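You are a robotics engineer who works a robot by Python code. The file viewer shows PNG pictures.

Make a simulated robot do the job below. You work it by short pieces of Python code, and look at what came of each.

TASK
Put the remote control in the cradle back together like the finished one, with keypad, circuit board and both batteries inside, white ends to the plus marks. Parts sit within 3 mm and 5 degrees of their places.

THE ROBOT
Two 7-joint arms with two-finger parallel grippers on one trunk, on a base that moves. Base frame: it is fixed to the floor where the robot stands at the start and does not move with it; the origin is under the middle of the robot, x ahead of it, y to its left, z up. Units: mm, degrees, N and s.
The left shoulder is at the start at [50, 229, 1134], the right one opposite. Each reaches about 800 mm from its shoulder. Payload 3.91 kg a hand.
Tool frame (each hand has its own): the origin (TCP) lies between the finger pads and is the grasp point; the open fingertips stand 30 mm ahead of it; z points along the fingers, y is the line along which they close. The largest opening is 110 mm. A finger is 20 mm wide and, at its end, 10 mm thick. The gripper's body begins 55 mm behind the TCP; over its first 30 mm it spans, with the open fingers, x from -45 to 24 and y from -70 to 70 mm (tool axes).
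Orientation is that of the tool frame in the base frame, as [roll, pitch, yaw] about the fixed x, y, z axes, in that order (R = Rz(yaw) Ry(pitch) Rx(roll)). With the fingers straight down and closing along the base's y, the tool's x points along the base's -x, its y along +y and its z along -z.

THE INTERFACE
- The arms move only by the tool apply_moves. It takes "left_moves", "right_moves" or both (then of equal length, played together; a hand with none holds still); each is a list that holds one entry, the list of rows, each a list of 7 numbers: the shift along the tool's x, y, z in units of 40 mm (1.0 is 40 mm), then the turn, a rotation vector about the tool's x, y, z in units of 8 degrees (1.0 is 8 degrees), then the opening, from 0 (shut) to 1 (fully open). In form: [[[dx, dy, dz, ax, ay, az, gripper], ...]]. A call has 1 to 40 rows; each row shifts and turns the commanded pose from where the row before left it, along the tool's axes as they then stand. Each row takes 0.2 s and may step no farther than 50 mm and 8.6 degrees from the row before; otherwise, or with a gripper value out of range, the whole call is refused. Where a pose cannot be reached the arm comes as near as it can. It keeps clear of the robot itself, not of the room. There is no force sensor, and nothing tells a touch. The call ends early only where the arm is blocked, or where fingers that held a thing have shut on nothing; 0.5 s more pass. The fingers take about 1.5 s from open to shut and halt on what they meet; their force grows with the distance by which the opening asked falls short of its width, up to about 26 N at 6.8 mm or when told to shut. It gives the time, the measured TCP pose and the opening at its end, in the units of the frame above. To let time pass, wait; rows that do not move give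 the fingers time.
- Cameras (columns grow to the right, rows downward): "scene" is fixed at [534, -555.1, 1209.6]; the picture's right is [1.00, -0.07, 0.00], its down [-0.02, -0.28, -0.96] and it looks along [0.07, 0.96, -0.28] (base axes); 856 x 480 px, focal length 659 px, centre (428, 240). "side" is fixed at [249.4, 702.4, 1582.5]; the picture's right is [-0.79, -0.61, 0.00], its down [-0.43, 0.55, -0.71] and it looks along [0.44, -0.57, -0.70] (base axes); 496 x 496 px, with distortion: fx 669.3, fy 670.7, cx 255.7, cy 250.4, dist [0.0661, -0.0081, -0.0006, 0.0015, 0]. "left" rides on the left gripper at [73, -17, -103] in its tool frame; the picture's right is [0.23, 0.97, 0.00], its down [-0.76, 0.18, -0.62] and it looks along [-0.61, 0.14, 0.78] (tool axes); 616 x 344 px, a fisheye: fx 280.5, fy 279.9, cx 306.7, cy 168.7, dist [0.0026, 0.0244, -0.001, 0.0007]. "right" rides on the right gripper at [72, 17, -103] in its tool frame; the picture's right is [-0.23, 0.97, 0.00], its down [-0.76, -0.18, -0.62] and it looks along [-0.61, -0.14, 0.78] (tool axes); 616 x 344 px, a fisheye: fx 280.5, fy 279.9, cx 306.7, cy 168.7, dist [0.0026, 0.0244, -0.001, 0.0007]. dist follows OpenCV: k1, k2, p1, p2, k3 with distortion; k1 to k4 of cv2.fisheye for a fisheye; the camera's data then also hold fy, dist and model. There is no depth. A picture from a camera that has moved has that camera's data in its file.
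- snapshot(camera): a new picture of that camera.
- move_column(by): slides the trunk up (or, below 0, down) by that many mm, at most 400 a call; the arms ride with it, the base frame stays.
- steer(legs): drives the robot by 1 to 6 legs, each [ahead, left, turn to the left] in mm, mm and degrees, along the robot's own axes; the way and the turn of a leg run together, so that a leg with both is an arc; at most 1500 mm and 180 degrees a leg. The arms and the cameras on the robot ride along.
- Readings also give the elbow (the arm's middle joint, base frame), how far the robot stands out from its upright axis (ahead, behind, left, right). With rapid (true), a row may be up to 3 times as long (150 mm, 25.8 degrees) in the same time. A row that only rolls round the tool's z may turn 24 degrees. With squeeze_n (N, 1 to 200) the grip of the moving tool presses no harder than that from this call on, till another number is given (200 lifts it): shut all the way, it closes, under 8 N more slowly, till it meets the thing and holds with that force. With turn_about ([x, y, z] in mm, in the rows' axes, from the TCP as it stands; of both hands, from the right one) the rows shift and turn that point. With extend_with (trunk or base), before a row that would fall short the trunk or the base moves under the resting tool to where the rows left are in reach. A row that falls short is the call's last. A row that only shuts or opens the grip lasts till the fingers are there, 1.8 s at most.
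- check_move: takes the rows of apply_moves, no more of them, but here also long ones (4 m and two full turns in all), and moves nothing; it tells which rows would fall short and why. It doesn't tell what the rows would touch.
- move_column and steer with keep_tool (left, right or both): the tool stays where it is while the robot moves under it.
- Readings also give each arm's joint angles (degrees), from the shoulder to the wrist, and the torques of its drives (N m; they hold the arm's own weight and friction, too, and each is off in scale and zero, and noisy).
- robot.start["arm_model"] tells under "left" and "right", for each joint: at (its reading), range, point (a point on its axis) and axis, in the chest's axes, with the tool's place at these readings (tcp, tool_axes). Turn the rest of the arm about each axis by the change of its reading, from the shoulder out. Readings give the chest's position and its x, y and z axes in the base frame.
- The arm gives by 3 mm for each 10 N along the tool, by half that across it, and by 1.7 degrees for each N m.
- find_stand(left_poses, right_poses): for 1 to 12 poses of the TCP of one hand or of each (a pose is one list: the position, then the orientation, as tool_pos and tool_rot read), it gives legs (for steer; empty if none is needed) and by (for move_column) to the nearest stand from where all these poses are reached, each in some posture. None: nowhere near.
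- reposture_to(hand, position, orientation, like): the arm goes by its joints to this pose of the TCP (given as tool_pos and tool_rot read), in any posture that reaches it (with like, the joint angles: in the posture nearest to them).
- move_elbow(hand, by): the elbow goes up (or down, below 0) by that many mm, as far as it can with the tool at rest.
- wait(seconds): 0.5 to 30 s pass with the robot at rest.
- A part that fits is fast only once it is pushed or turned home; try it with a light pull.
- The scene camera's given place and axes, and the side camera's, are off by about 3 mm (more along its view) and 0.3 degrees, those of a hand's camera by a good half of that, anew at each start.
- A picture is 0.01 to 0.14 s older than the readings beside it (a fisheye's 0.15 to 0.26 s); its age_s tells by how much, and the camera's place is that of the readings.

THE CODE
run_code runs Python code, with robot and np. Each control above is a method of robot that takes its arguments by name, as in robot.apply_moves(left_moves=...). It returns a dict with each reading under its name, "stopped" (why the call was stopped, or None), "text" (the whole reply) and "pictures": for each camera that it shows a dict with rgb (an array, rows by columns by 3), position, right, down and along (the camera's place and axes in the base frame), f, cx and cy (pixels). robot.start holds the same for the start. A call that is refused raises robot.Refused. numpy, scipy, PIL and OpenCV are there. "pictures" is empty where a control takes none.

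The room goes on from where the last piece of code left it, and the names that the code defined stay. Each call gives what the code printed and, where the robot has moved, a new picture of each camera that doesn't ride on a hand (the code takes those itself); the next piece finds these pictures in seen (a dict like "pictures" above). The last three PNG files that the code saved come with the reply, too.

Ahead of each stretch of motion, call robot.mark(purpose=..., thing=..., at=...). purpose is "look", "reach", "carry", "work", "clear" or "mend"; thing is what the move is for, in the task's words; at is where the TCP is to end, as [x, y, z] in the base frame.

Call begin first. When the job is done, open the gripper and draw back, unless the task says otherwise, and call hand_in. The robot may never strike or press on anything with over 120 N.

Request:
begin()

```text
The code runs in /workdir/runs/start0.
time: 0.0
left_tool_pos: [407.3, 328.1, 1146.6]
left_tool_rot: [-179.9, 0.1, 179.9]
left_grip_width: 109.9
left_joint angles: [-21.1, 129.1, 35.5, 99.9, 127.0, -91.3, 29.6]
left_joint torques: [8.86, 7.48, 5.74, -3.6, -0.02, -0.01, -0.03]
left_elbow: [138.1, 460.1, 1320.1]
right_tool_pos: [351.6, 22.7, 1111.1]
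right_tool_rot: [180.0, -0.1, -180.0]
right_grip_width: 110.0
right_joint angles: [99.0, 8.5, -68.3, 98.9, -76.8, 111.0, -85.5]
right_joint torques: [11.62, 1.15, 5.36, -0.88, 0.06, 0.06, -0.03]
right_elbow: [354.1, -256.4, 1188.7]
trunk travel left (down, up): [-354.0, 149.0]
robot x, y, heading: [-1.7, 0.8, 0.2]
stands out: [454.0, 295.0, 536.0, 313.0]
chest position: [0.6, -0.4, 1133.9]
chest axes: [[1.0, 0.0, 0.0], [0.0, 1.0, 0.0], [0.0, 0.0, 1.0]]
at 0 s; pictures: scene, side
```

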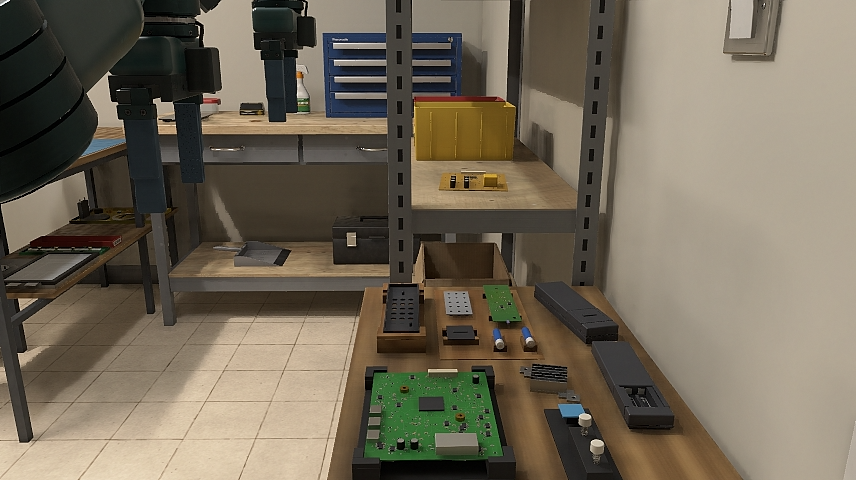

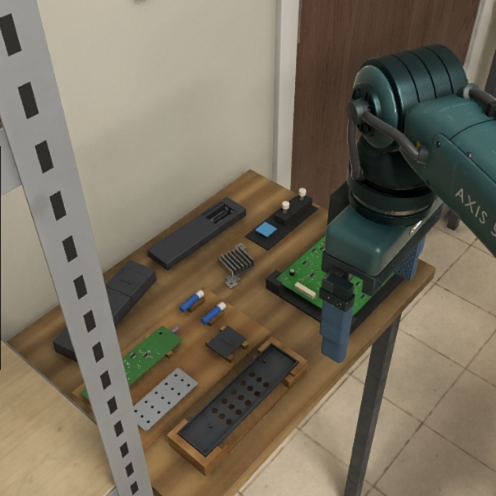

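```python
from PIL import Image
import cv2
print(robot.start.keys())
print(robot.start['arm_model'])
def save(p,name,box=None,s=1):
    im=Image.fromarray(p['rgb'] if isinstance(p,dict) else p)
    if box: im=im.crop(box)
    if s!=1: im=im.resize((int(im.width*s),int(im.height*s)),Image.LANCZOS)
    im.save(name)
P=robot.start['pictures']
for k,v in P.items(): print(k,{a:b for a,b in v.items() if a!='rgb'})
save(P['scene'],'a.png',(360,260,700,450),4)
save(P['side'],'b.png',(40,180,330,480),4)
l=robot.snapshot(camera='left'); r=robot.snapshot(camera='right')
print(l.keys())
L=l['pictures']['left'];Rr=r['pictures']['right']
print({a:b for a,b in L.items() if a!='rgb'})
save(np.vstack([L['rgb'],Rr['rgb']]),'c.png',s=2)
```

```text
dict_keys(['stopped', 'text', 'time', 'left_tool_pos', 'left_tool_rot', 'left_grip_width', 'left_joint angles', 'left_joint torques', 'left_elbow', 'right_tool_pos', 'right_tool_rot', 'right_grip_width', 'right_joint angles', 'right_joint torques', 'right_elbow', 'trunk travel left (down, up)', 'robot x, y, heading', 'stands out', 'chest position', 'chest axes', 'pictures', 'arm_model'])
{'left': {'at': [-21.11, 129.07, 35.46, 99.93, 127.01, -91.29, 29.6], 'range': [[-66.0, 170.0], [-23.0, 147.0], [-147.0, 147.0], [2.0, 144.0], [-164.0, 164.0], [-115.0, 115.0], [-172.0, 172.0]], 'point': [[50.0, 164.6, 0.0], [50.0, 229.0, 0.0], [71.1, 301.2, 54.7], [138.8, 462.4, 184.8], [229.9, 429.0, 199.1], [407.2, 328.2, 203.9], [407.2, 328.1, 148.9]], 'axis': [[0.0, -1.0, 0.0], [0.9329, 0.0, -0.3601], [-0.227, -0.7763, -0.588], [0.3134, 0.5134, -0.7989], [-0.8691, 0.4941, -0.0235], [-0.4942, -0.8693, 0.0009], [-0.0004, 0.0013, 1.0]], 'slides': [False, False, False, False, False, False, False], 'tcp': [407.3, 327.9, 13.9], 'tool_axes': [[-1.0, 0.0003, -0.0004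], [0.0003, 1.0, -0.0013], [0.0004, -0.0013, -1.0]]}, 'right': {'at': [99.04, 8.53, -68.32, 98.89, -76.8, 110.97, -85.46], 'range': [[-66.0, 170.0], [-23.0, 147.0], [-147.0, 147.0], [2.0, 144.0], [-164.0, 164.0], [-115.0, 115.0], [-172.0, 172.0]], 'point': [[50.0, -164.6, 0.0], [50.0, -229.0, 0.0], [140.8, -242.8, 14.5], [354.3, -256.6, 55.9], [366.8, -167.3, 94.5], [351.7, 22.6, 167.5], [351.7, 22.6, 112.5]], 'axis': [[0.0, -1.0, 0.0], [0.1572, 0.0, -0.9876], [0.9767, -0.1483, 0.1554], [-0.2002, -0.3653, 0.9091], [-0.0739, 0.9309, 0.3578], [-0.9969, -0.0791, 0.0], [0.0, 0.0, -1.0]], 'slides': [False, False, False, False, False, False, False], 'tcp': [351.7, 22.6, -22.5], 'tool_axes': [[-1.0, 0.0, 0.0], [0.0, 1.0, 0.0], [0.0, 0.0, -1.0]]}}
scene {'position': array([ 534. , -555.1, 1209.6]), 'right': array([ 0.9976, -0.0686,  0.    ]), 'down': array([-0.0193, -0.2804, -0.9597]), 'along': array([ 0.0658,  0.9574, -0.2811]), 'f': 659.4, 'cx': 428.0, 'cy': 240.0, 'age_s': 0.101}
right {'position': array([ 280. ,   38.9, 1214.4]), 'right': array([ 0.2264,  0.974 , -0.    ]), 'down': array([ 0.7612, -0.1769,  0.6239]), 'along': array([ 0.6077, -0.1413, -0.7816]), 'f': 280.5, 'cx': 306.7, 'cy': 168.7, 'fy': 279.9, 'dist': array([ 0.0026,  0.0244, -0.001 ,  0.0007]), 'model': 'fisheye', 'age_s': 0.253}
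left {'position': array([ 335.5,  311.3, 1250.1]), 'right': array([-2.274e-01,  9.738e-01, -1.000e-04]), 'down': array([0.761 , 0.1778, 0.6239]), 'along': array([ 0.6076,  0.1418, -0.7815]), 'f': 280.5, 'cx': 306.7, 'cy': 168.7, 'fy': 279.9, 'dist': array([ 0.0026,  0.0244, -0.001 ,  0.0007]), 'model': 'fisheye', 'age_s': 0.16}
side {'position': array([ 249.4,  702.4, 1582.5]), 'right': array([-0.7907, -0.6123,  0.    ]), 'down': array([-0.4282,  0.553 , -0.7148]), 'along': array([ 0.4376, -0.5651, -0.6994]), 'f': 669.3, 'cx': 255.7, 'cy': 250.4, 'fy': 670.7, 'dist': array([ 0.0661, -0.0081, -0.0006,  0.0015,  0.    ]), 'model': 'radial', 'age_s': 0.091}
dict_keys(['stopped', 'text', 'taken', 'pictures'])
{'position': array([ 335.5,  311.3, 1250.1]), 'right': array([-2.274e-01,  9.738e-01, -1.000e-04]), 'down': array([0.761 , 0.1778, 0.6239]), 'along': array([ 0.6076,  0.1418, -0.7815]), 'f': 280.5, 'cx': 306.7, 'cy': 168.7, 'fy': 279.9, 'dist': array([ 0.0026,  0.0244, -0.001 ,  0.0007]), 'model': 'fisheye', 'age_s': 0.16}
at 0 s; pictures: a.png, b.png, c.png
```

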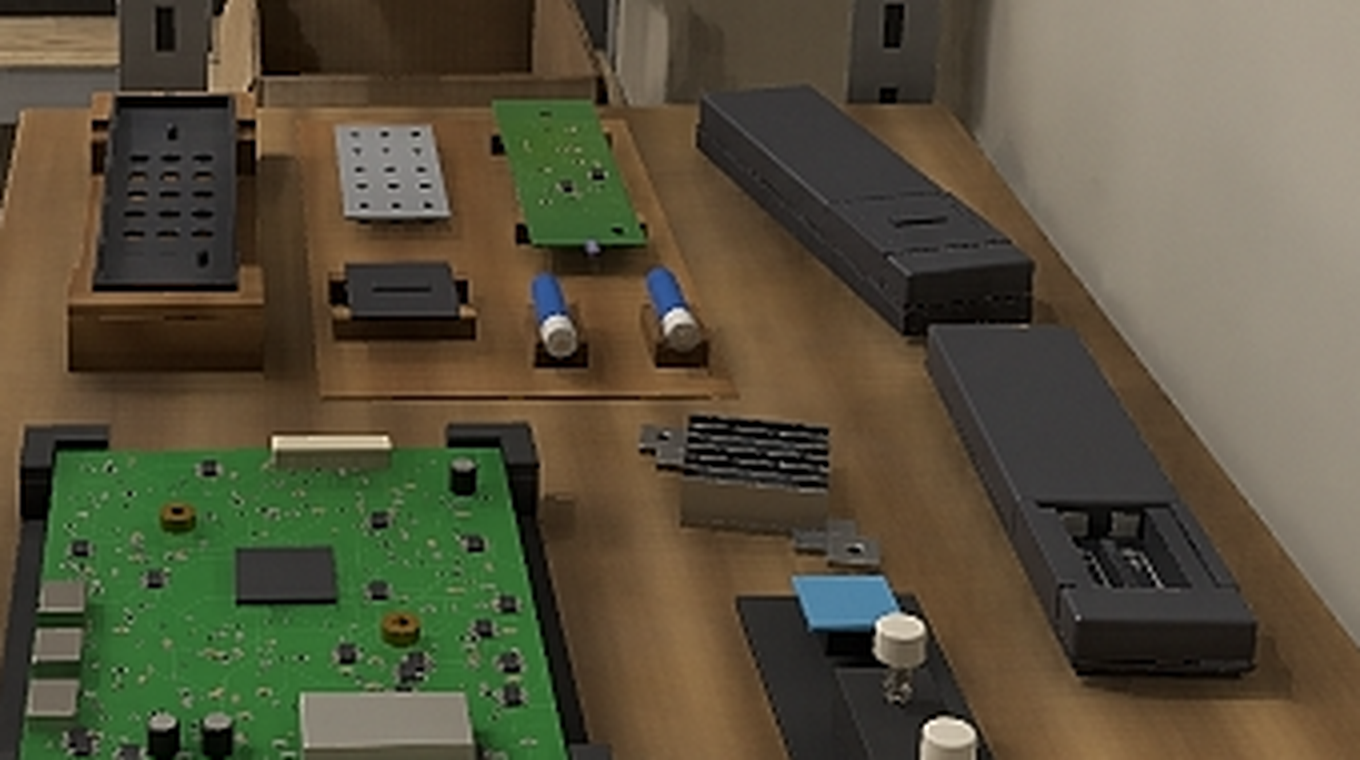

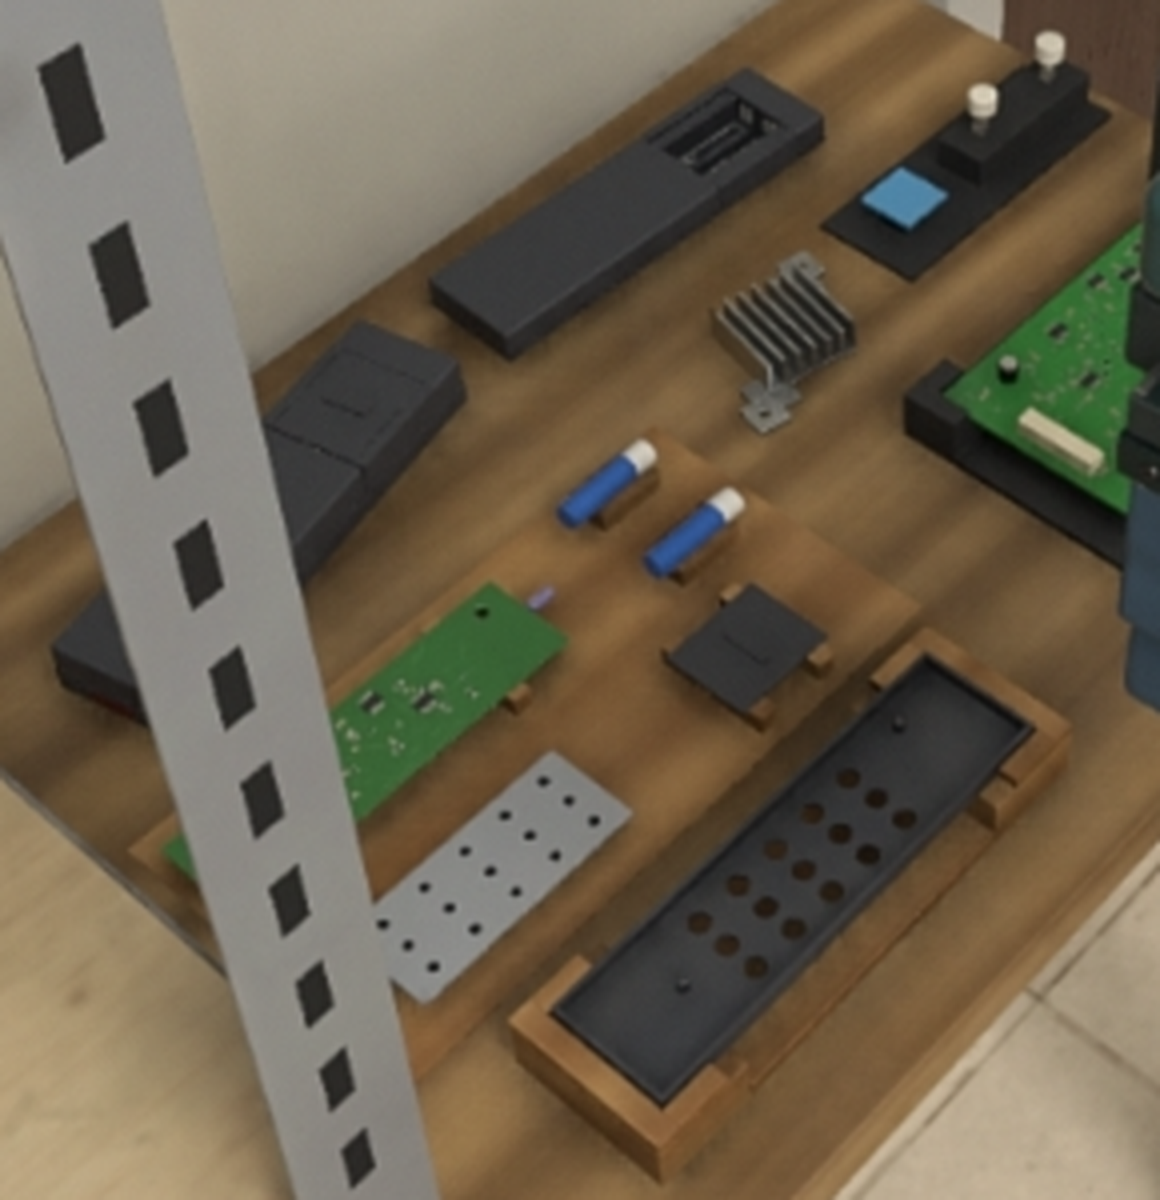

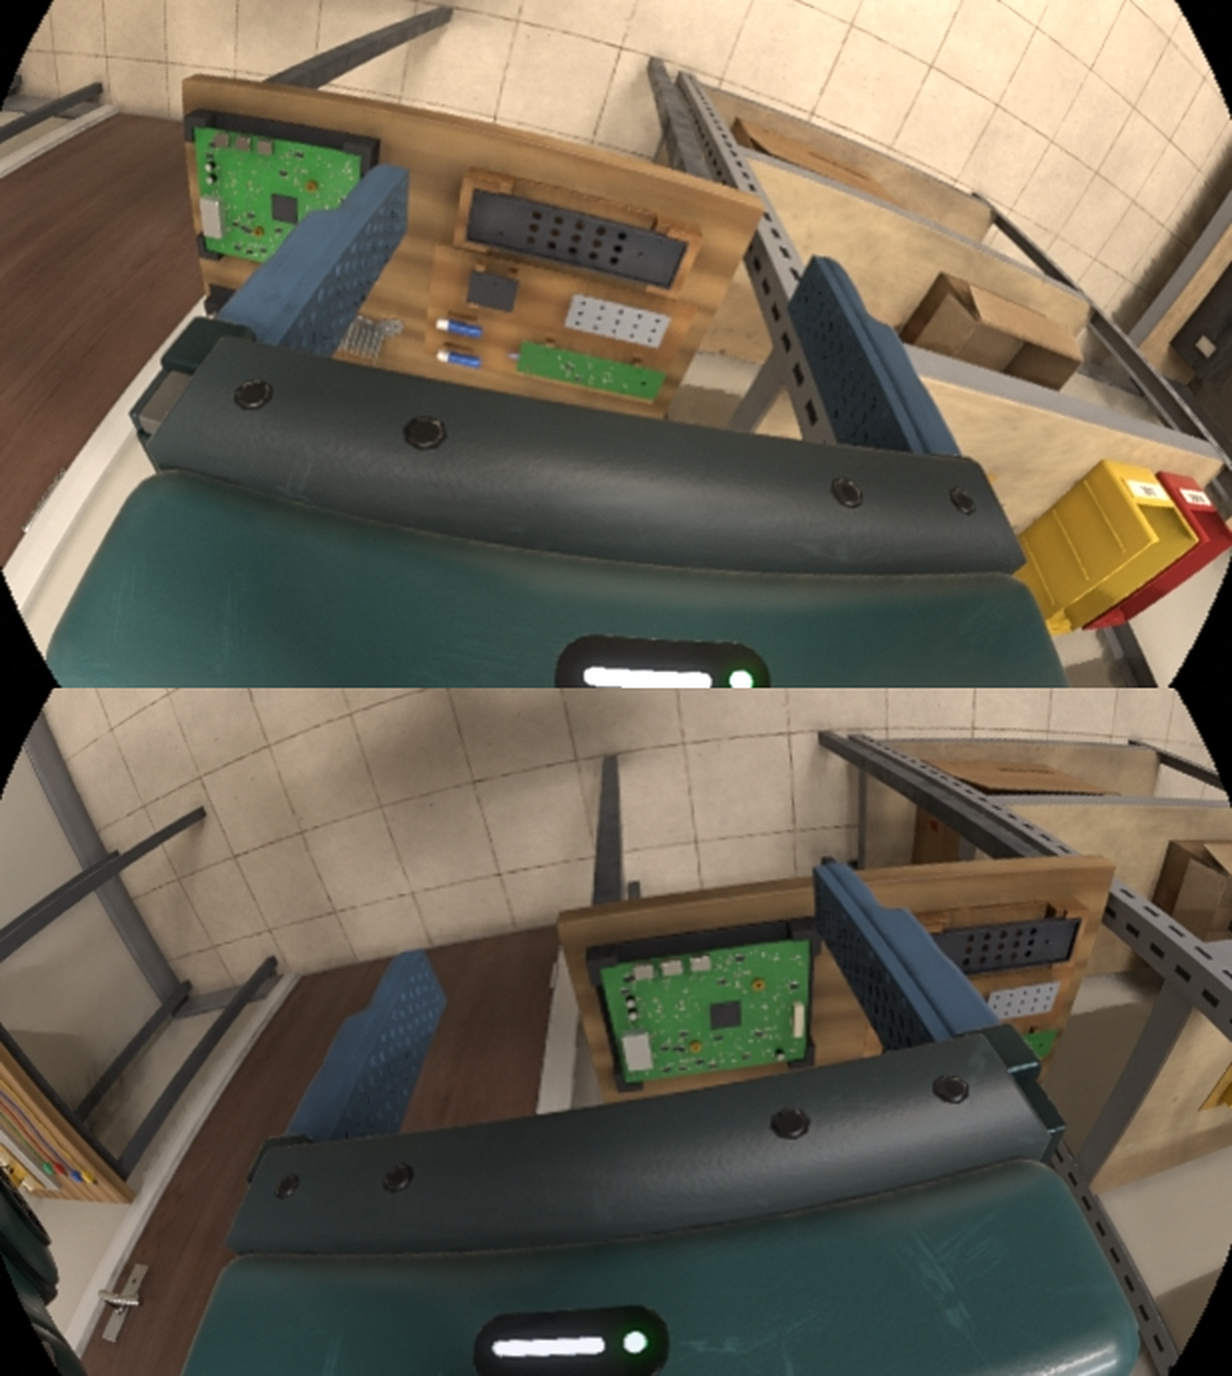

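```python
from scipy.spatial.transform import Rotation as Rot
from scipy.optimize import least_squares
from PIL import ImageDraw
def camR(c): 
    M=np.array([c['right'],c['down'],c['along']],float)
    u,s,vt=np.linalg.svd(M); return u@vt
def proj(c,X):
    X=np.asarray(X,float); sh=X.shape[:-1]; X=X.reshape(-1,3)
    p=(X-c['position'])@camR(c).T
    fx=c['f'];fy=c.get('fy',fx); m=c.get('model')
    if m=='fisheye':
        r=np.hypot(p[:,0],p[:,1]); th=np.arctan2(r,p[:,2]); k=c['dist']
        td=th*(1+k[0]*th**2+k[1]*th**4+k[2]*th**6+k[3]*th**8)
        s=td/np.maximum(r,1e-9); x=p[:,0]*s;y=p[:,1]*s
    else:
        x=p[:,0]/p[:,2];y=p[:,1]/p[:,2]
        if m=='radial':
            k1,k2,p1,p2,k3=c['dist']; r2=x*x+y*y; q=1+k1*r2+k2*r2**2+k3*r2**3
            x,y=x*q+2*p1*x*y+p2*(r2+2*x*x), y*q+p1*(r2+2*y*y)+2*p2*x*y
    return np.stack([fx*x+c['cx'],fy*y+c['cy']],-1).reshape(sh+(2,))
def ray(c,uv):
    fx=c['f'];fy=c.get('fy',fx); m=c.get('model')
    x=(uv[0]-c['cx'])/fx;y=(uv[1]-c['cy'])/fy
    if m=='fisheye':
        td=np.hypot(x,y);th=td;k=c['dist']
        for i in range(30): th=td/(1+k[0]*th**2+k[1]*th**4+k[2]*th**6+k[3]*th**8)
        d=np.array([np.sin(th)*x/max(td,1e-9),np.sin(th)*y/max(td,1e-9),np.cos(th)])
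    elif m=='radial':
        q=cv2.undistortPoints(np.array([[[x,y]]],float),np.eye(3),np.array(c['dist']))[0,0]; d=np.array([q[0],q[1],1])
    else: d=np.array([x,y,1.])
    d=camR(c).T@d; return d/np.linalg.norm(d)
def onz(c,uv,z):
    d=ray(c,uv); return c['position']+d*(z-c['position'][2])/d[2]
def tri(obs):
    A=np.zeros((3,3));b=np.zeros(3)
    for c,uv in obs:
        d=ray(c,uv);M=np.eye(3)-np.outer(d,d);A+=M;b+=M@c['position']
    X=np.linalg.solve(A,b)
    return X,[np.round(proj(c,X)-uv,1) for c,uv in obs]
def ortho(c,z,x0,x1,y0,y1,s=4,grid=10,gain=1.0,gamma=1.0):
    # picture: right = -y ; up = +x
    xs=x1-(np.arange(int((x1-x0)*s))+.5)/s; ys=y1-(np.arange(int((y1-y0)*s))+.5)/s
    Y,X=np.meshgrid(ys,xs); uv=proj(c,np.stack([X,Y,np.full_like(X,z)],-1)).astype(np.float32)
    im=cv2.remap(c['rgb'],uv[...,0],uv[...,1],cv2.INTER_CUBIC)
    im=(np.clip((im/255.*gain),0,1)**gamma*255).astype(np.uint8)
    im=Image.fromarray(im); d=ImageDraw.Draw(im,'RGBA')
    if grid:
        for x in np.arange(np.ceil(x0/grid)*grid,x1,grid):
            d.line([(0,(x1-x)*s),(im.width,(x1-x)*s)],fill=(255,255,0,60)); d.text((0,(x1-x)*s),'%d'%x,fill=(255,255,0,255))
        for y in np.arange(np.ceil(y0/grid)*grid,y1,grid):
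            d.line([((y1-y)*s,0),((y1-y)*s,im.height)],fill=(255,255,0,60)); d.text(((y1-y)*s,0),'%d'%y,fill=(255,255,0,255))
    return np.array(im)
def zoom(c,box,s,gamma=1.0,grid=10,pts=None,lines=None,gain=1.0):
    a=c['rgb']; a=(np.clip(a/255.*gain,0,1)**gamma*255).astype(np.uint8)
    im=Image.fromarray(a).crop(box); im=im.resize((int(im.width*s),int(im.height*s)),Image.BICUBIC)
    d=ImageDraw.Draw(im,'RGBA')
    T=lambda u,v:((u-box[0]+.5)*s,(v-box[1]+.5)*s)
    if grid:
        for u in range(int(np.ceil(box[0]/grid)*grid),box[2],grid):
            X=T(u,0)[0]; d.line([(X,0),(X,8)],fill=(255,255,0,255)); d.text((X+2,8),str(u),fill=(255,255,0,255))
            for v in range(int(np.ceil(box[1]/grid)*grid),box[3],grid):
                Y=T(0,v)[1]; d.rectangle([X-.5,Y-.5,X+.5,Y+.5],fill=(255,255,0,200))
        for v in range(int(np.ceil(box[1]/grid)*grid),box[3],grid):
            Y=T(0,v)[1]; d.line([(0,Y),(8,Y)],fill=(255,255,0,255)); d.text((10,Y-5),str(v),fill=(255,255,0,255))
    if pts is not None:
        for u,v in proj(c,np.array(pts).reshape(-1,3)):
            X,Y=T(u,v); d.line([(X-4,Y),(X+4,Y)],fill=(255,0,0,255)); d.line([(X,Y-4),(X,Y+4)],fill=(255,0,0,255))
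    if lines is not None:
        cols=[(255,0,0,200),(0,255,255,200),(255,0,255,200),(255,160,0,200)]
        for i,Ln in enumerate(lines):
            Ln=np.array(Ln,float); Q=np.concatenate([np.linspace(Ln[j],Ln[j+1],15) for j in range(len(Ln)-1)])
            d.line([T(u,v) for u,v in proj(c,Q)],fill=cols[i%4])
    return np.array(im)
np.set_printoptions(precision=2,suppress=True,linewidth=150)
S0,D0,L0,R0=P['scene'],P['side'],P['left'],P['right']
save(zoom(S0,(370,275,560,370),8,0.8),'a.png')
save(zoom(D0,(120,280,320,480),7,0.8),'b.png')
save(zoom(L0,(205,75,385,210),8,0.9),'c.png')
```

```text
at 0 s; pictures: a.png, b.png, c.png
```

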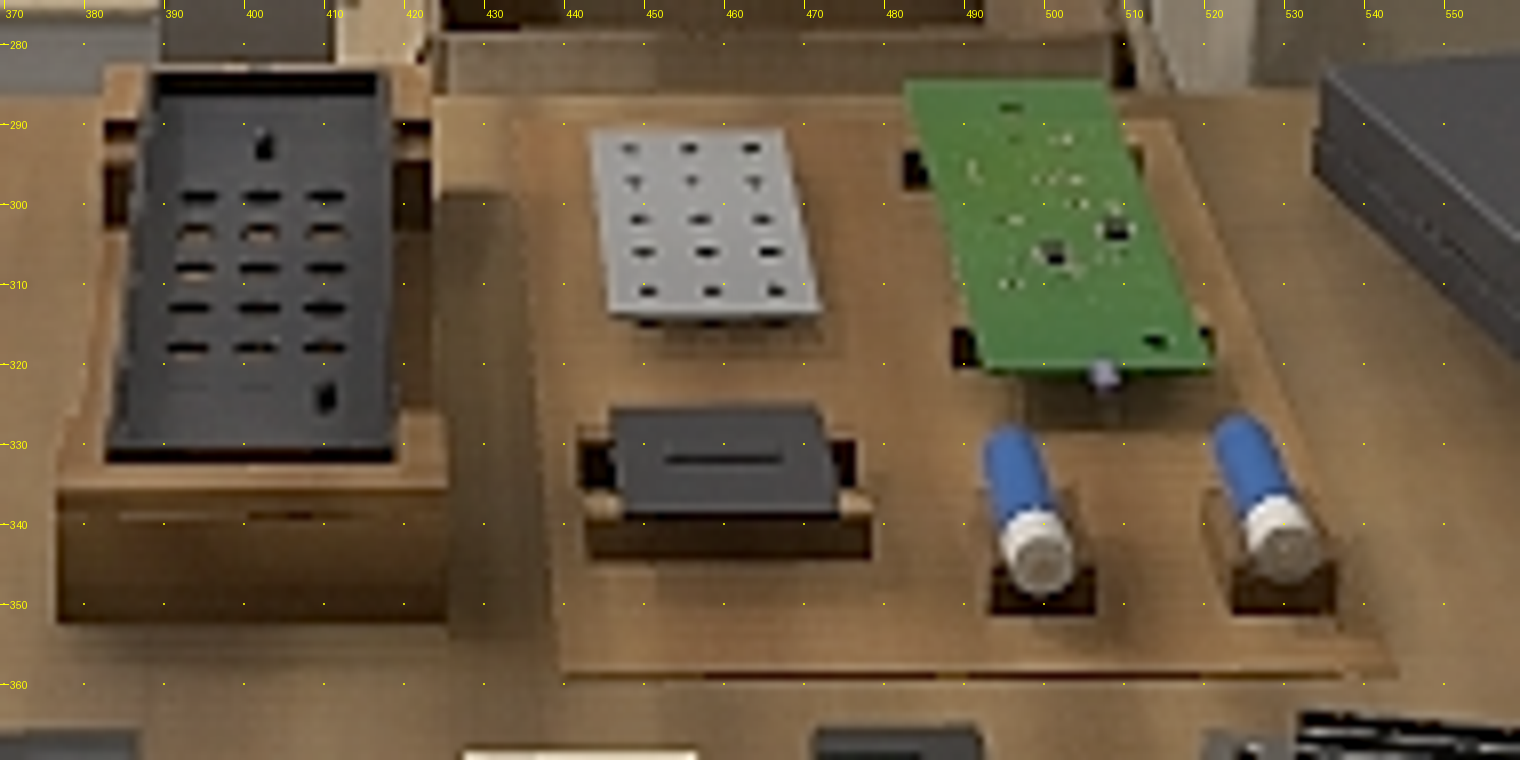

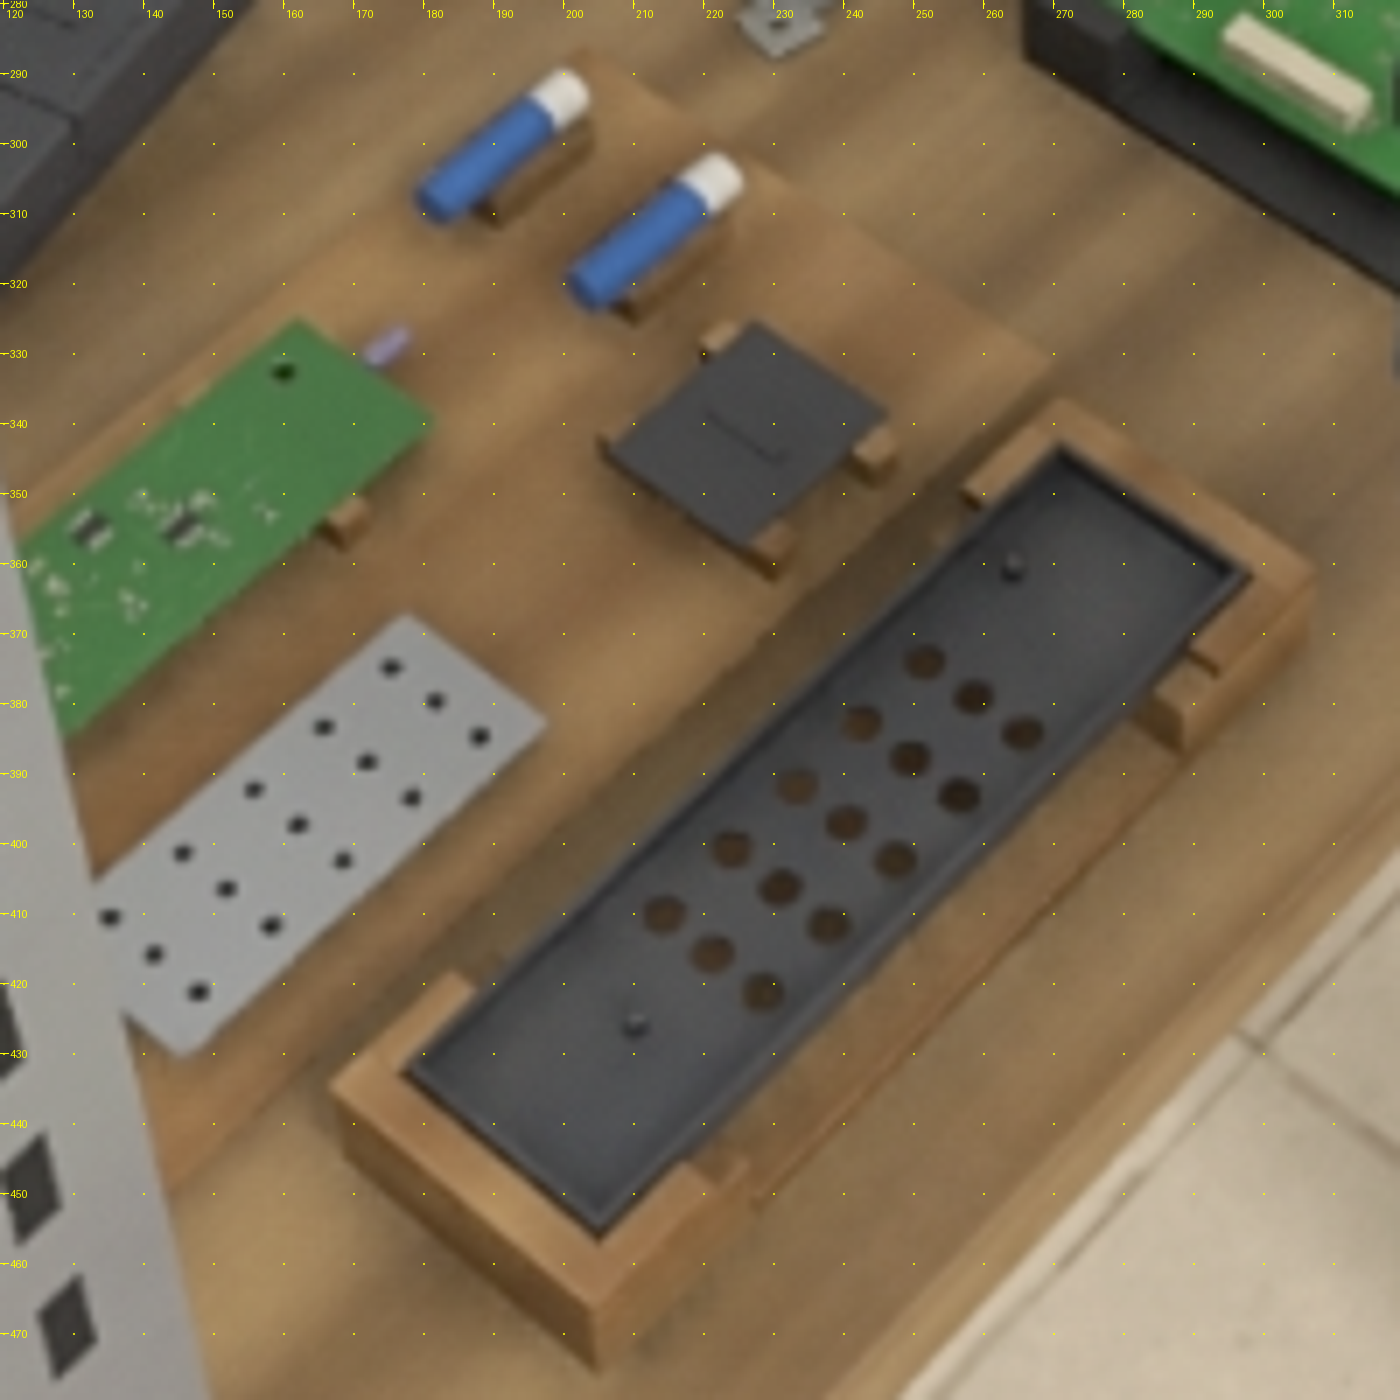

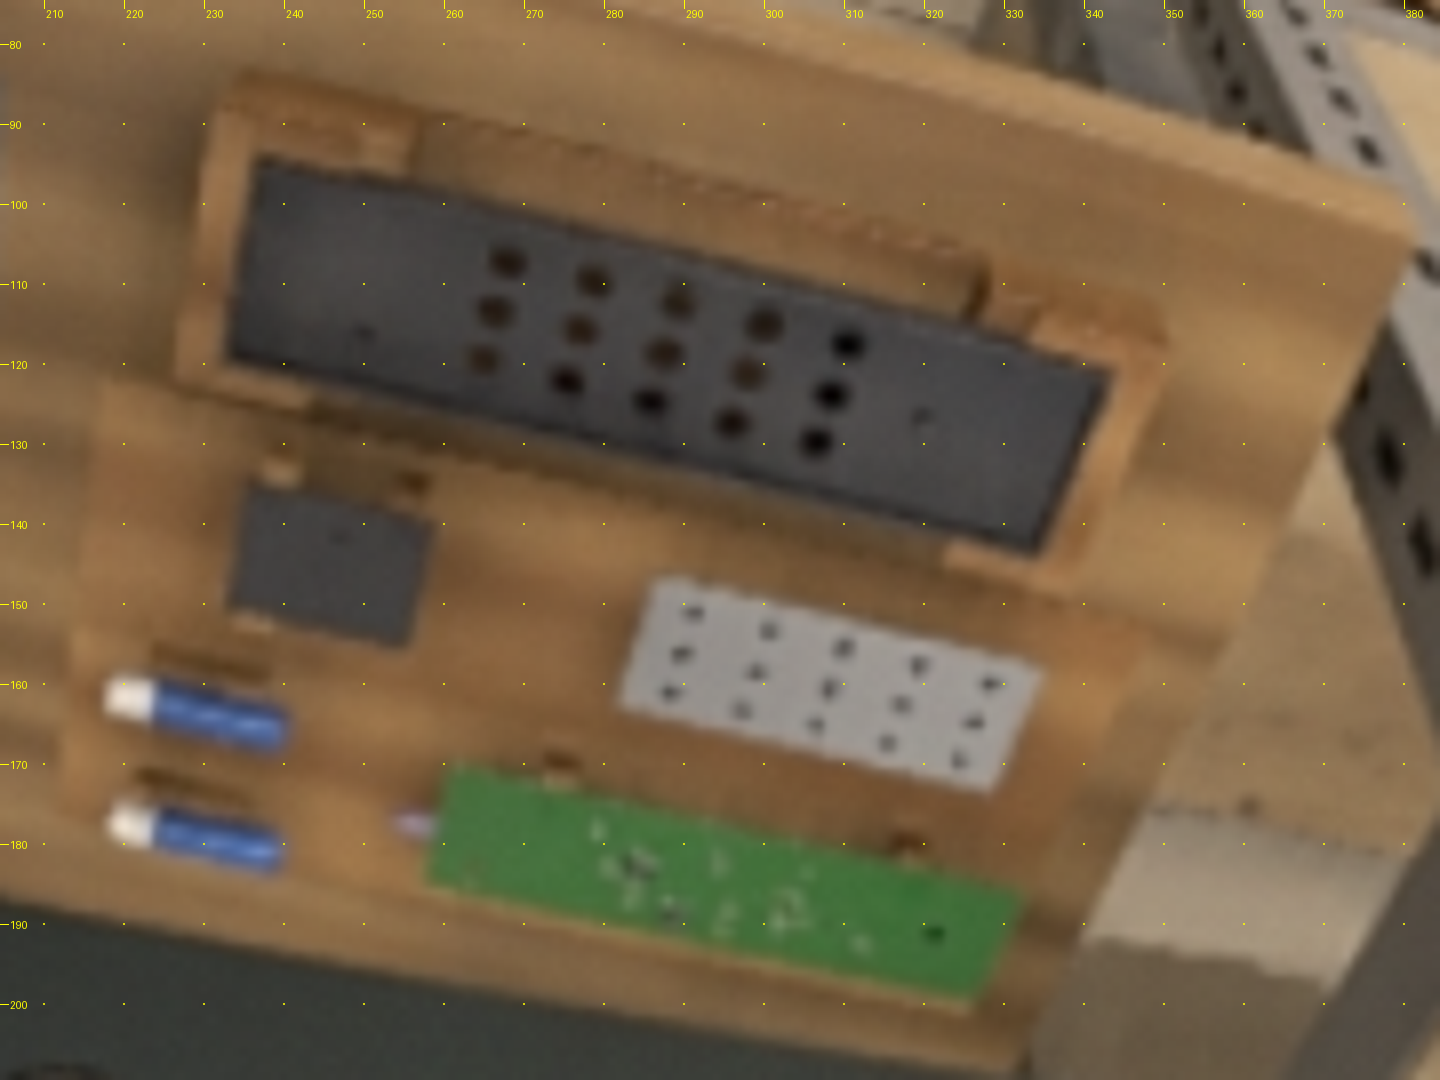

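```python
pts={'h--':[(393,318),(265.5,384.3),(268,107.2)],'h+-':[(410,318),(251.6,374),(265,119.4)],'h-+':[(394.5,299),(228.5,421.3),(310.5,117.5)],'h++':[(410.3,299),(214.3,410.2),(306.5,129.7)],
'k--':[(450.5,310.8),(188,384.7),(291.3,151)],'k+-':[(466.5,310.8),(175.4,374.8),(288.3,161)],'k-+':[(448.3,293),(147.9,421.2),(328.3,160)],'k++':[(463.5,293),(135.2,410.5),(324.4,169.6)],
'b--':[(492.5,320),(181.8,339.5),(261,169.6)],'b+-':[(521.5,320),(162,324.8),(257.4,184.8)],
'c--':[(447.3,338.5),(246.3,338.3),(235.4,134.5)],'c+-':[(474.5,338.5),(227,325.2),(232.6,150.7)],
'sh--':[(382.7,330.5),(298.3,361.5),(236.3,93.6)],'sh+-':[(418.8,330.5),(270.8,342.5),(232.5,119.3)],'sh-+':[(387.6,283.4),(205,456.5),(343.8,120.7)],'sh++':[(417.8,283.4),(176.6,432.5),(334.5,144)],
'tray--':[(440,358.5),(270,331),(217.3,122)]}
for k,v in pts.items():
    X,e=tri(list(zip([S0,D0,L0],v))); X2,_=tri(list(zip([S0,D0],v)))
    print(k,X,X2,e)
save(zoom(S0,(525,275,685,440),8,0.7),'a.png')
save(zoom(D0,(45,190,255,370),7,0.7),'b.png')
```

```text
h-- [543.99 296.65 846.75] [545.24 297.49 847.61] [array([0.2, 0.4]), array([2.2, 1.2]), array([0.2, 1.9])]
h+- [567.72 295.25 846.63] [569.08 296.04 847.67] [array([0.3, 0.4]), array([2.3, 1.4]), array([0.2, 2.1])]
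h-+ [547.54 367.78 846.81] [548.75 368.94 847.88] [array([0.2, 0.6]), array([2.4, 1.1]), array([0.4, 2. ])]
h++ [571.49 366.66 846.77] [572.59 367.77 847.84] [array([0.5, 0.5]), array([2.4, 1.3]), array([0.4, 1.9])]
k-- [630.53 351.94 832.06] [631.63 353.09 833.28] [array([0.4, 0.5]), array([2.3, 1.3]), array([0.4, 1.8])]
k+- [654.4  350.76 831.97] [655.47 351.74 833.23] [array([0.5, 0.5]), array([2.2, 1.4]), array([0.3, 1.8])]
k-+ [634.25 423.47 832.72] [635.17 424.76 834.03] [array([0.4, 0.6]), array([2.3, 1.1]), array([0.5, 1.7])]
k++ [658.32 422.36 832.51] [659.21 423.5  833.83] [array([0.3, 0.6]), array([2.1, 1.1]), array([0.4, 1.6])]
b-- [685.07 303.39 835.88] [686.5  304.81 837.54] [array([0.1, 0.9]), array([2.4, 1.4]), array([0.4, 2.3])]
b+- [726.06 301.   835.56] [727.32 302.32 837.21] [array([-0.,  1.]), array([2. , 1.2]), array([0.4, 2.1])]
c-- [615.07 246.99 836.13] [616.51 247.74 837.33] [array([0.1, 0.6]), array([2.1, 1.5]), array([0.1, 2.1])]
c+- [651.57 244.94 835.86] [652.86 246.1  837.05] [array([0.3, 0.6]), array([2.2, 1.3]), array([0.3, 2. ])]
sh-- [528.91 243.87 851.58] [530.65 244.84 852.56] [array([-0.3,  0.7]), array([2.3, 1.2]), array([0.2, 2.6])]
sh+- [576.56 241.6  851.31] [578.18 242.09 852.52] [array([-0.1,  0.5]), array([2.1, 1.6]), array([-0.1,  2.4])]
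sh-+ [538.03 422.18 851.44] [539.05 424.17 852.77] [array([0.3, 0.9]), array([2.9, 0.7]), array([0.9, 2.1])]
sh++ [585.71 419.91 851.35] [586.7  421.54 852.73] [array([0.5, 0.7]), array([2.8, 1.1]), array([0.7, 2. ])]
tray-- [601.89 209.76 825.94] [603.27 210.17 826.99] [array([-0.1,  0.5]), array([1.7, 1.3]), array([-0. ,  1.9])]
at 0 s; pictures: a.png, b.png
```

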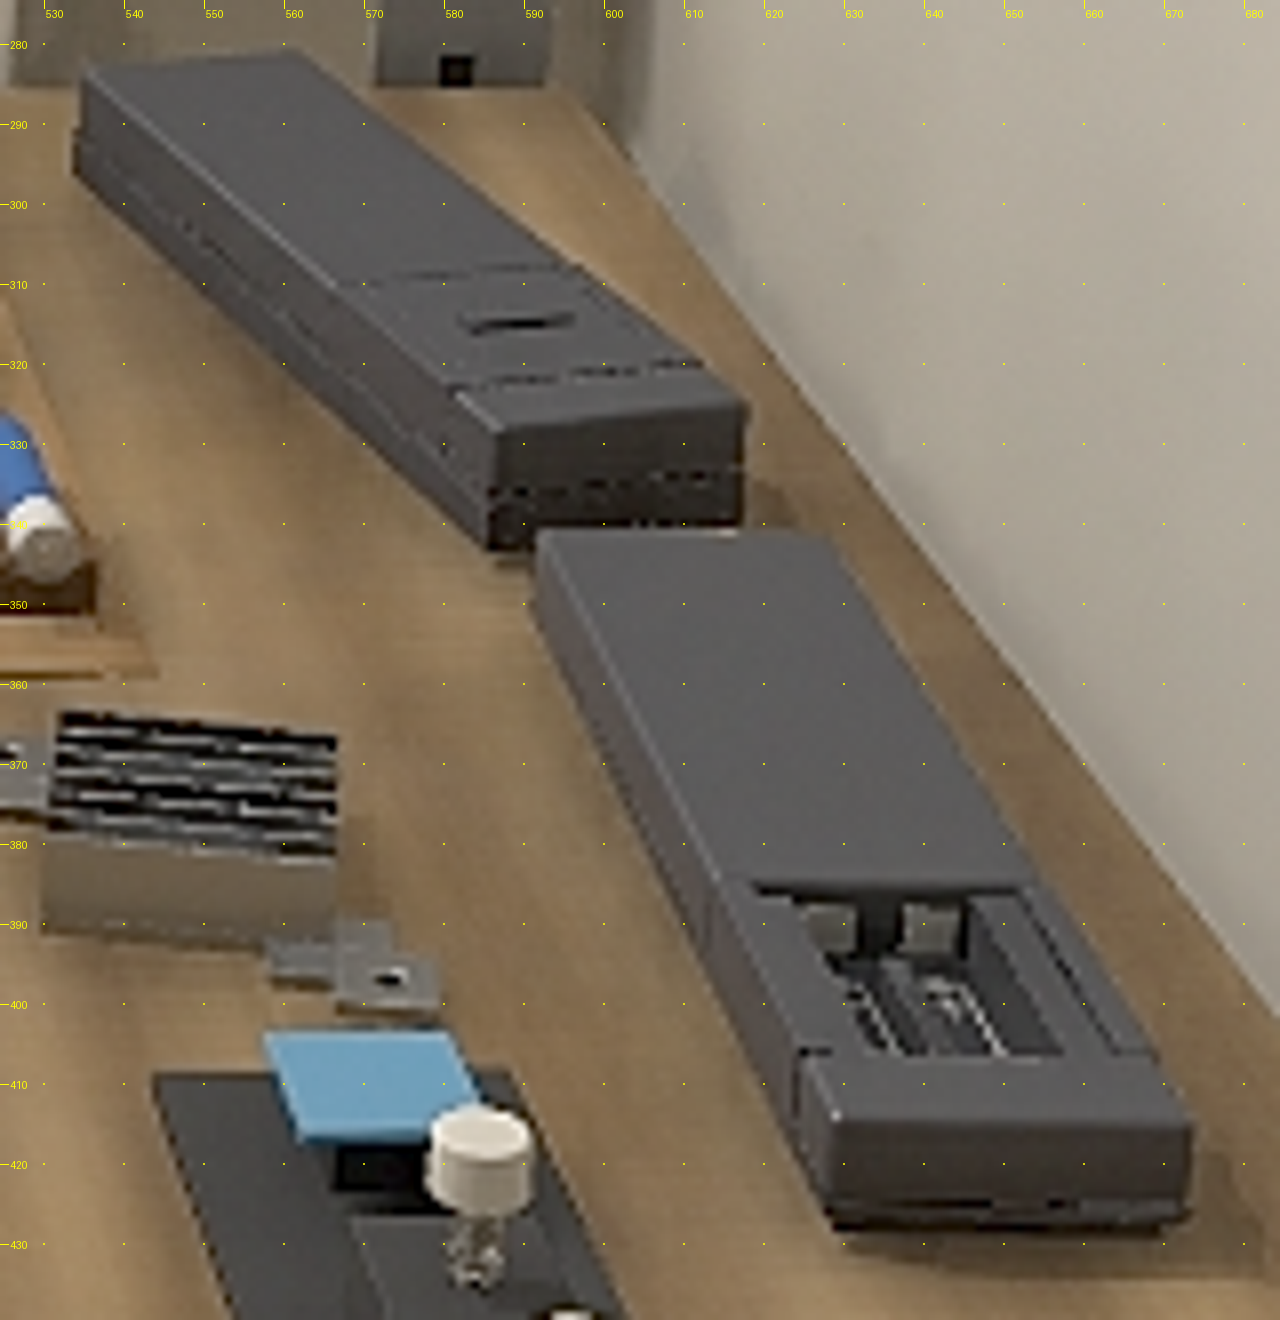

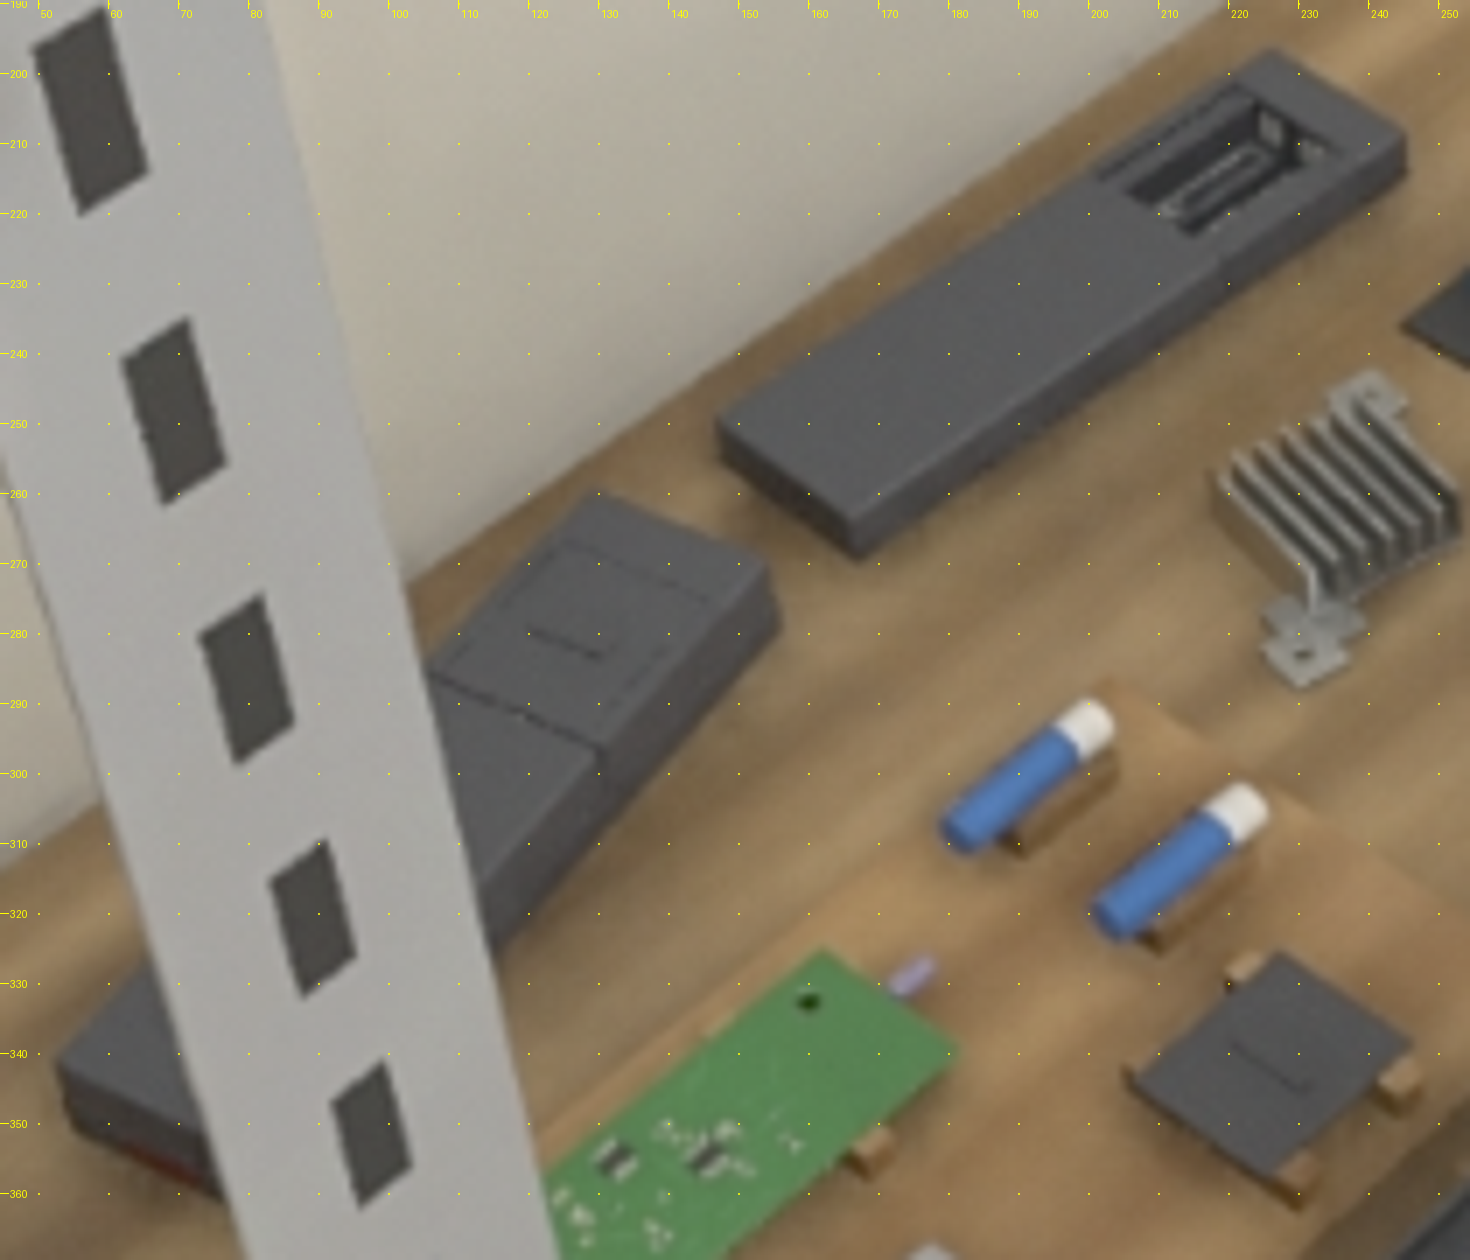

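```python
pts={'bs-+':[(591.8,341),(165.8,263.3)],'bs++':[(627.5,341.3),(146.7,250)],'bs--':[(629,414.3),(245.3,208.6)],'bs+-':[(673.3,414.5),(226,196.3)],
'fin--':[(586.7,328.3),(153.7,269.8)],'fin+-':[(618,324.7),(129.5,259.3)],'fin++':[(561,281),(52.5,341.5)],
'bat1w':[(499.7,345),(223,304)],'bat2w':[(530.2,343.5),(201,291.8)],'bat1b':[(495.8,331),(203.5,321)],'bat2b':[(524.3,329.5),(181.5,308.6)]}
for k,v in pts.items():
    X,e=tri(list(zip([S0,D0],v))); print(k,X,e)
print('table', onz(S0,(365,287),824),onz(S0,(596,286),824),onz(S0,(740,479),824),onz(S0,(327,479),824),onz(D0,(251,170),824),onz(D0,(436,267),824))
# post
for uv in [(389,210),(412,210),(578,210),(600,210)]:
    d=ray(S0,uv); print(uv,[S0['position']+d*(y-S0['position'][1])/d[1] for y in (470,490,510)])
print('post L', onz(L0,(342,38),0), onz(R0,(425,27),0))
print('wall floor', onz(R0,(150,143),0), onz(R0,(270,120),0),onz(L0,(60,56),0))
def rpy(R): return Rot.from_matrix(R).as_euler('xyz',degrees=True)
def Rdown(a):
    # a: heading of the tool's x in the base plane
    a=np.radians(a); x=np.array([np.cos(a),np.sin(a),0]); z=np.array([0,0,-1.]); return np.stack([x,np.cross(z,x),z],1)
poses=[[645,388,860,*rpy(Rdown(-93))],[558,331,880,*rpy(Rdown(-93))],[709,368,862,*rpy(Rdown(-93))],[795,150,860,*rpy(Rdown(87))],[795,150,940,*rpy(Rdown(87))],[720,240,862,*rpy(Rdown(87))]]
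poses=[[float(a) for a in p] for p in poses]
print(robot.find_stand(left_poses=poses)['text'])
print(robot.find_stand(right_poses=poses)['text'])
save(ortho(D0,838,500,900,30,470,s=3,grid=20,gamma=.8),'a.png')
```

```text
bs-+ [801.73 213.95 843.88] [array([ 1.2, -0.8]), array([0.8, 0.9])]
bs++ [847.16 210.2  843.27] [array([ 0.7, -0.5]), array([0.4, 0.5])]
bs-- [785.64  37.03 843.26] [array([ 1.1, -0.7]), array([0.5, 0.6])]
bs+- [831.22  32.79 843.82] [array([ 1.2, -0.9]), array([0.6, 0.7])]
fin-- [802.12 239.45 850.34] [array([ 1. , -0.7]), array([0.7, 0.8])]
fin+- [846.9  246.37 851.05] [array([ 0.8, -0.6]), array([0.6, 0.7])]
fin++ [815.73 421.99 851.09] [array([ 0.8, -0.6]), array([0.8, 0.9])]
bat1w [682.03 220.12 838.87] [array([ 1.1, -0.6]), array([0.8, 0.8])]
bat2w [722.83 222.03 839.03] [array([ 1.3, -0.8]), array([0.9, 0.9])]
bat1b [683.65 262.19 839.51] [array([ 0.8, -0.4]), array([0.6, 0.6])]
bat2b [723.64 264.48 839.74] [array([ 1. , -0.6]), array([0.8, 0.8])]
table [499.94 486.44 824.  ] [887.04 464.63 824.  ] [859.48 -50.31 824.  ] [476.38 -23.96 824.  ] [860.41 -72.43 824.  ] [477.17 -54.44 824.  ]
(389, 210) [array([542.09, 470.  , 959.78]), array([542.25, 490.  , 954.91]), array([542.41, 510.  , 950.04])]
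(412, 210) [array([578.82, 470.  , 959.17]), array([579.69, 490.  , 954.28]), array([580.57, 510.  , 949.4 ])]
(578, 210) [array([849.33, 470.  , 954.64]), array([855.49, 490.  , 949.66]), array([861.64, 510.  , 944.69])]
(600, 210) [array([885.92, 470.  , 954.02]), array([892.79, 490.  , 949.04]), array([899.65, 510.  , 944.05])]
post L [553.71 521.67   0.  ] [564.67 506.05   0.  ]
wall floor [  837.45 -1011.65     0.  ] [ 883.3 -287.2    0. ] [ 833.32 -992.08    0.  ]
legs: [[150.0, 0.0, 0.0], [0.0, 0.0, -30.0]]
by: 0.0
legs: [[225.0, 300.0, 0.0], [0.0, 0.0, 15.0]]
by: 0.0
at 0 s; pictures: scene, side, a.png
```

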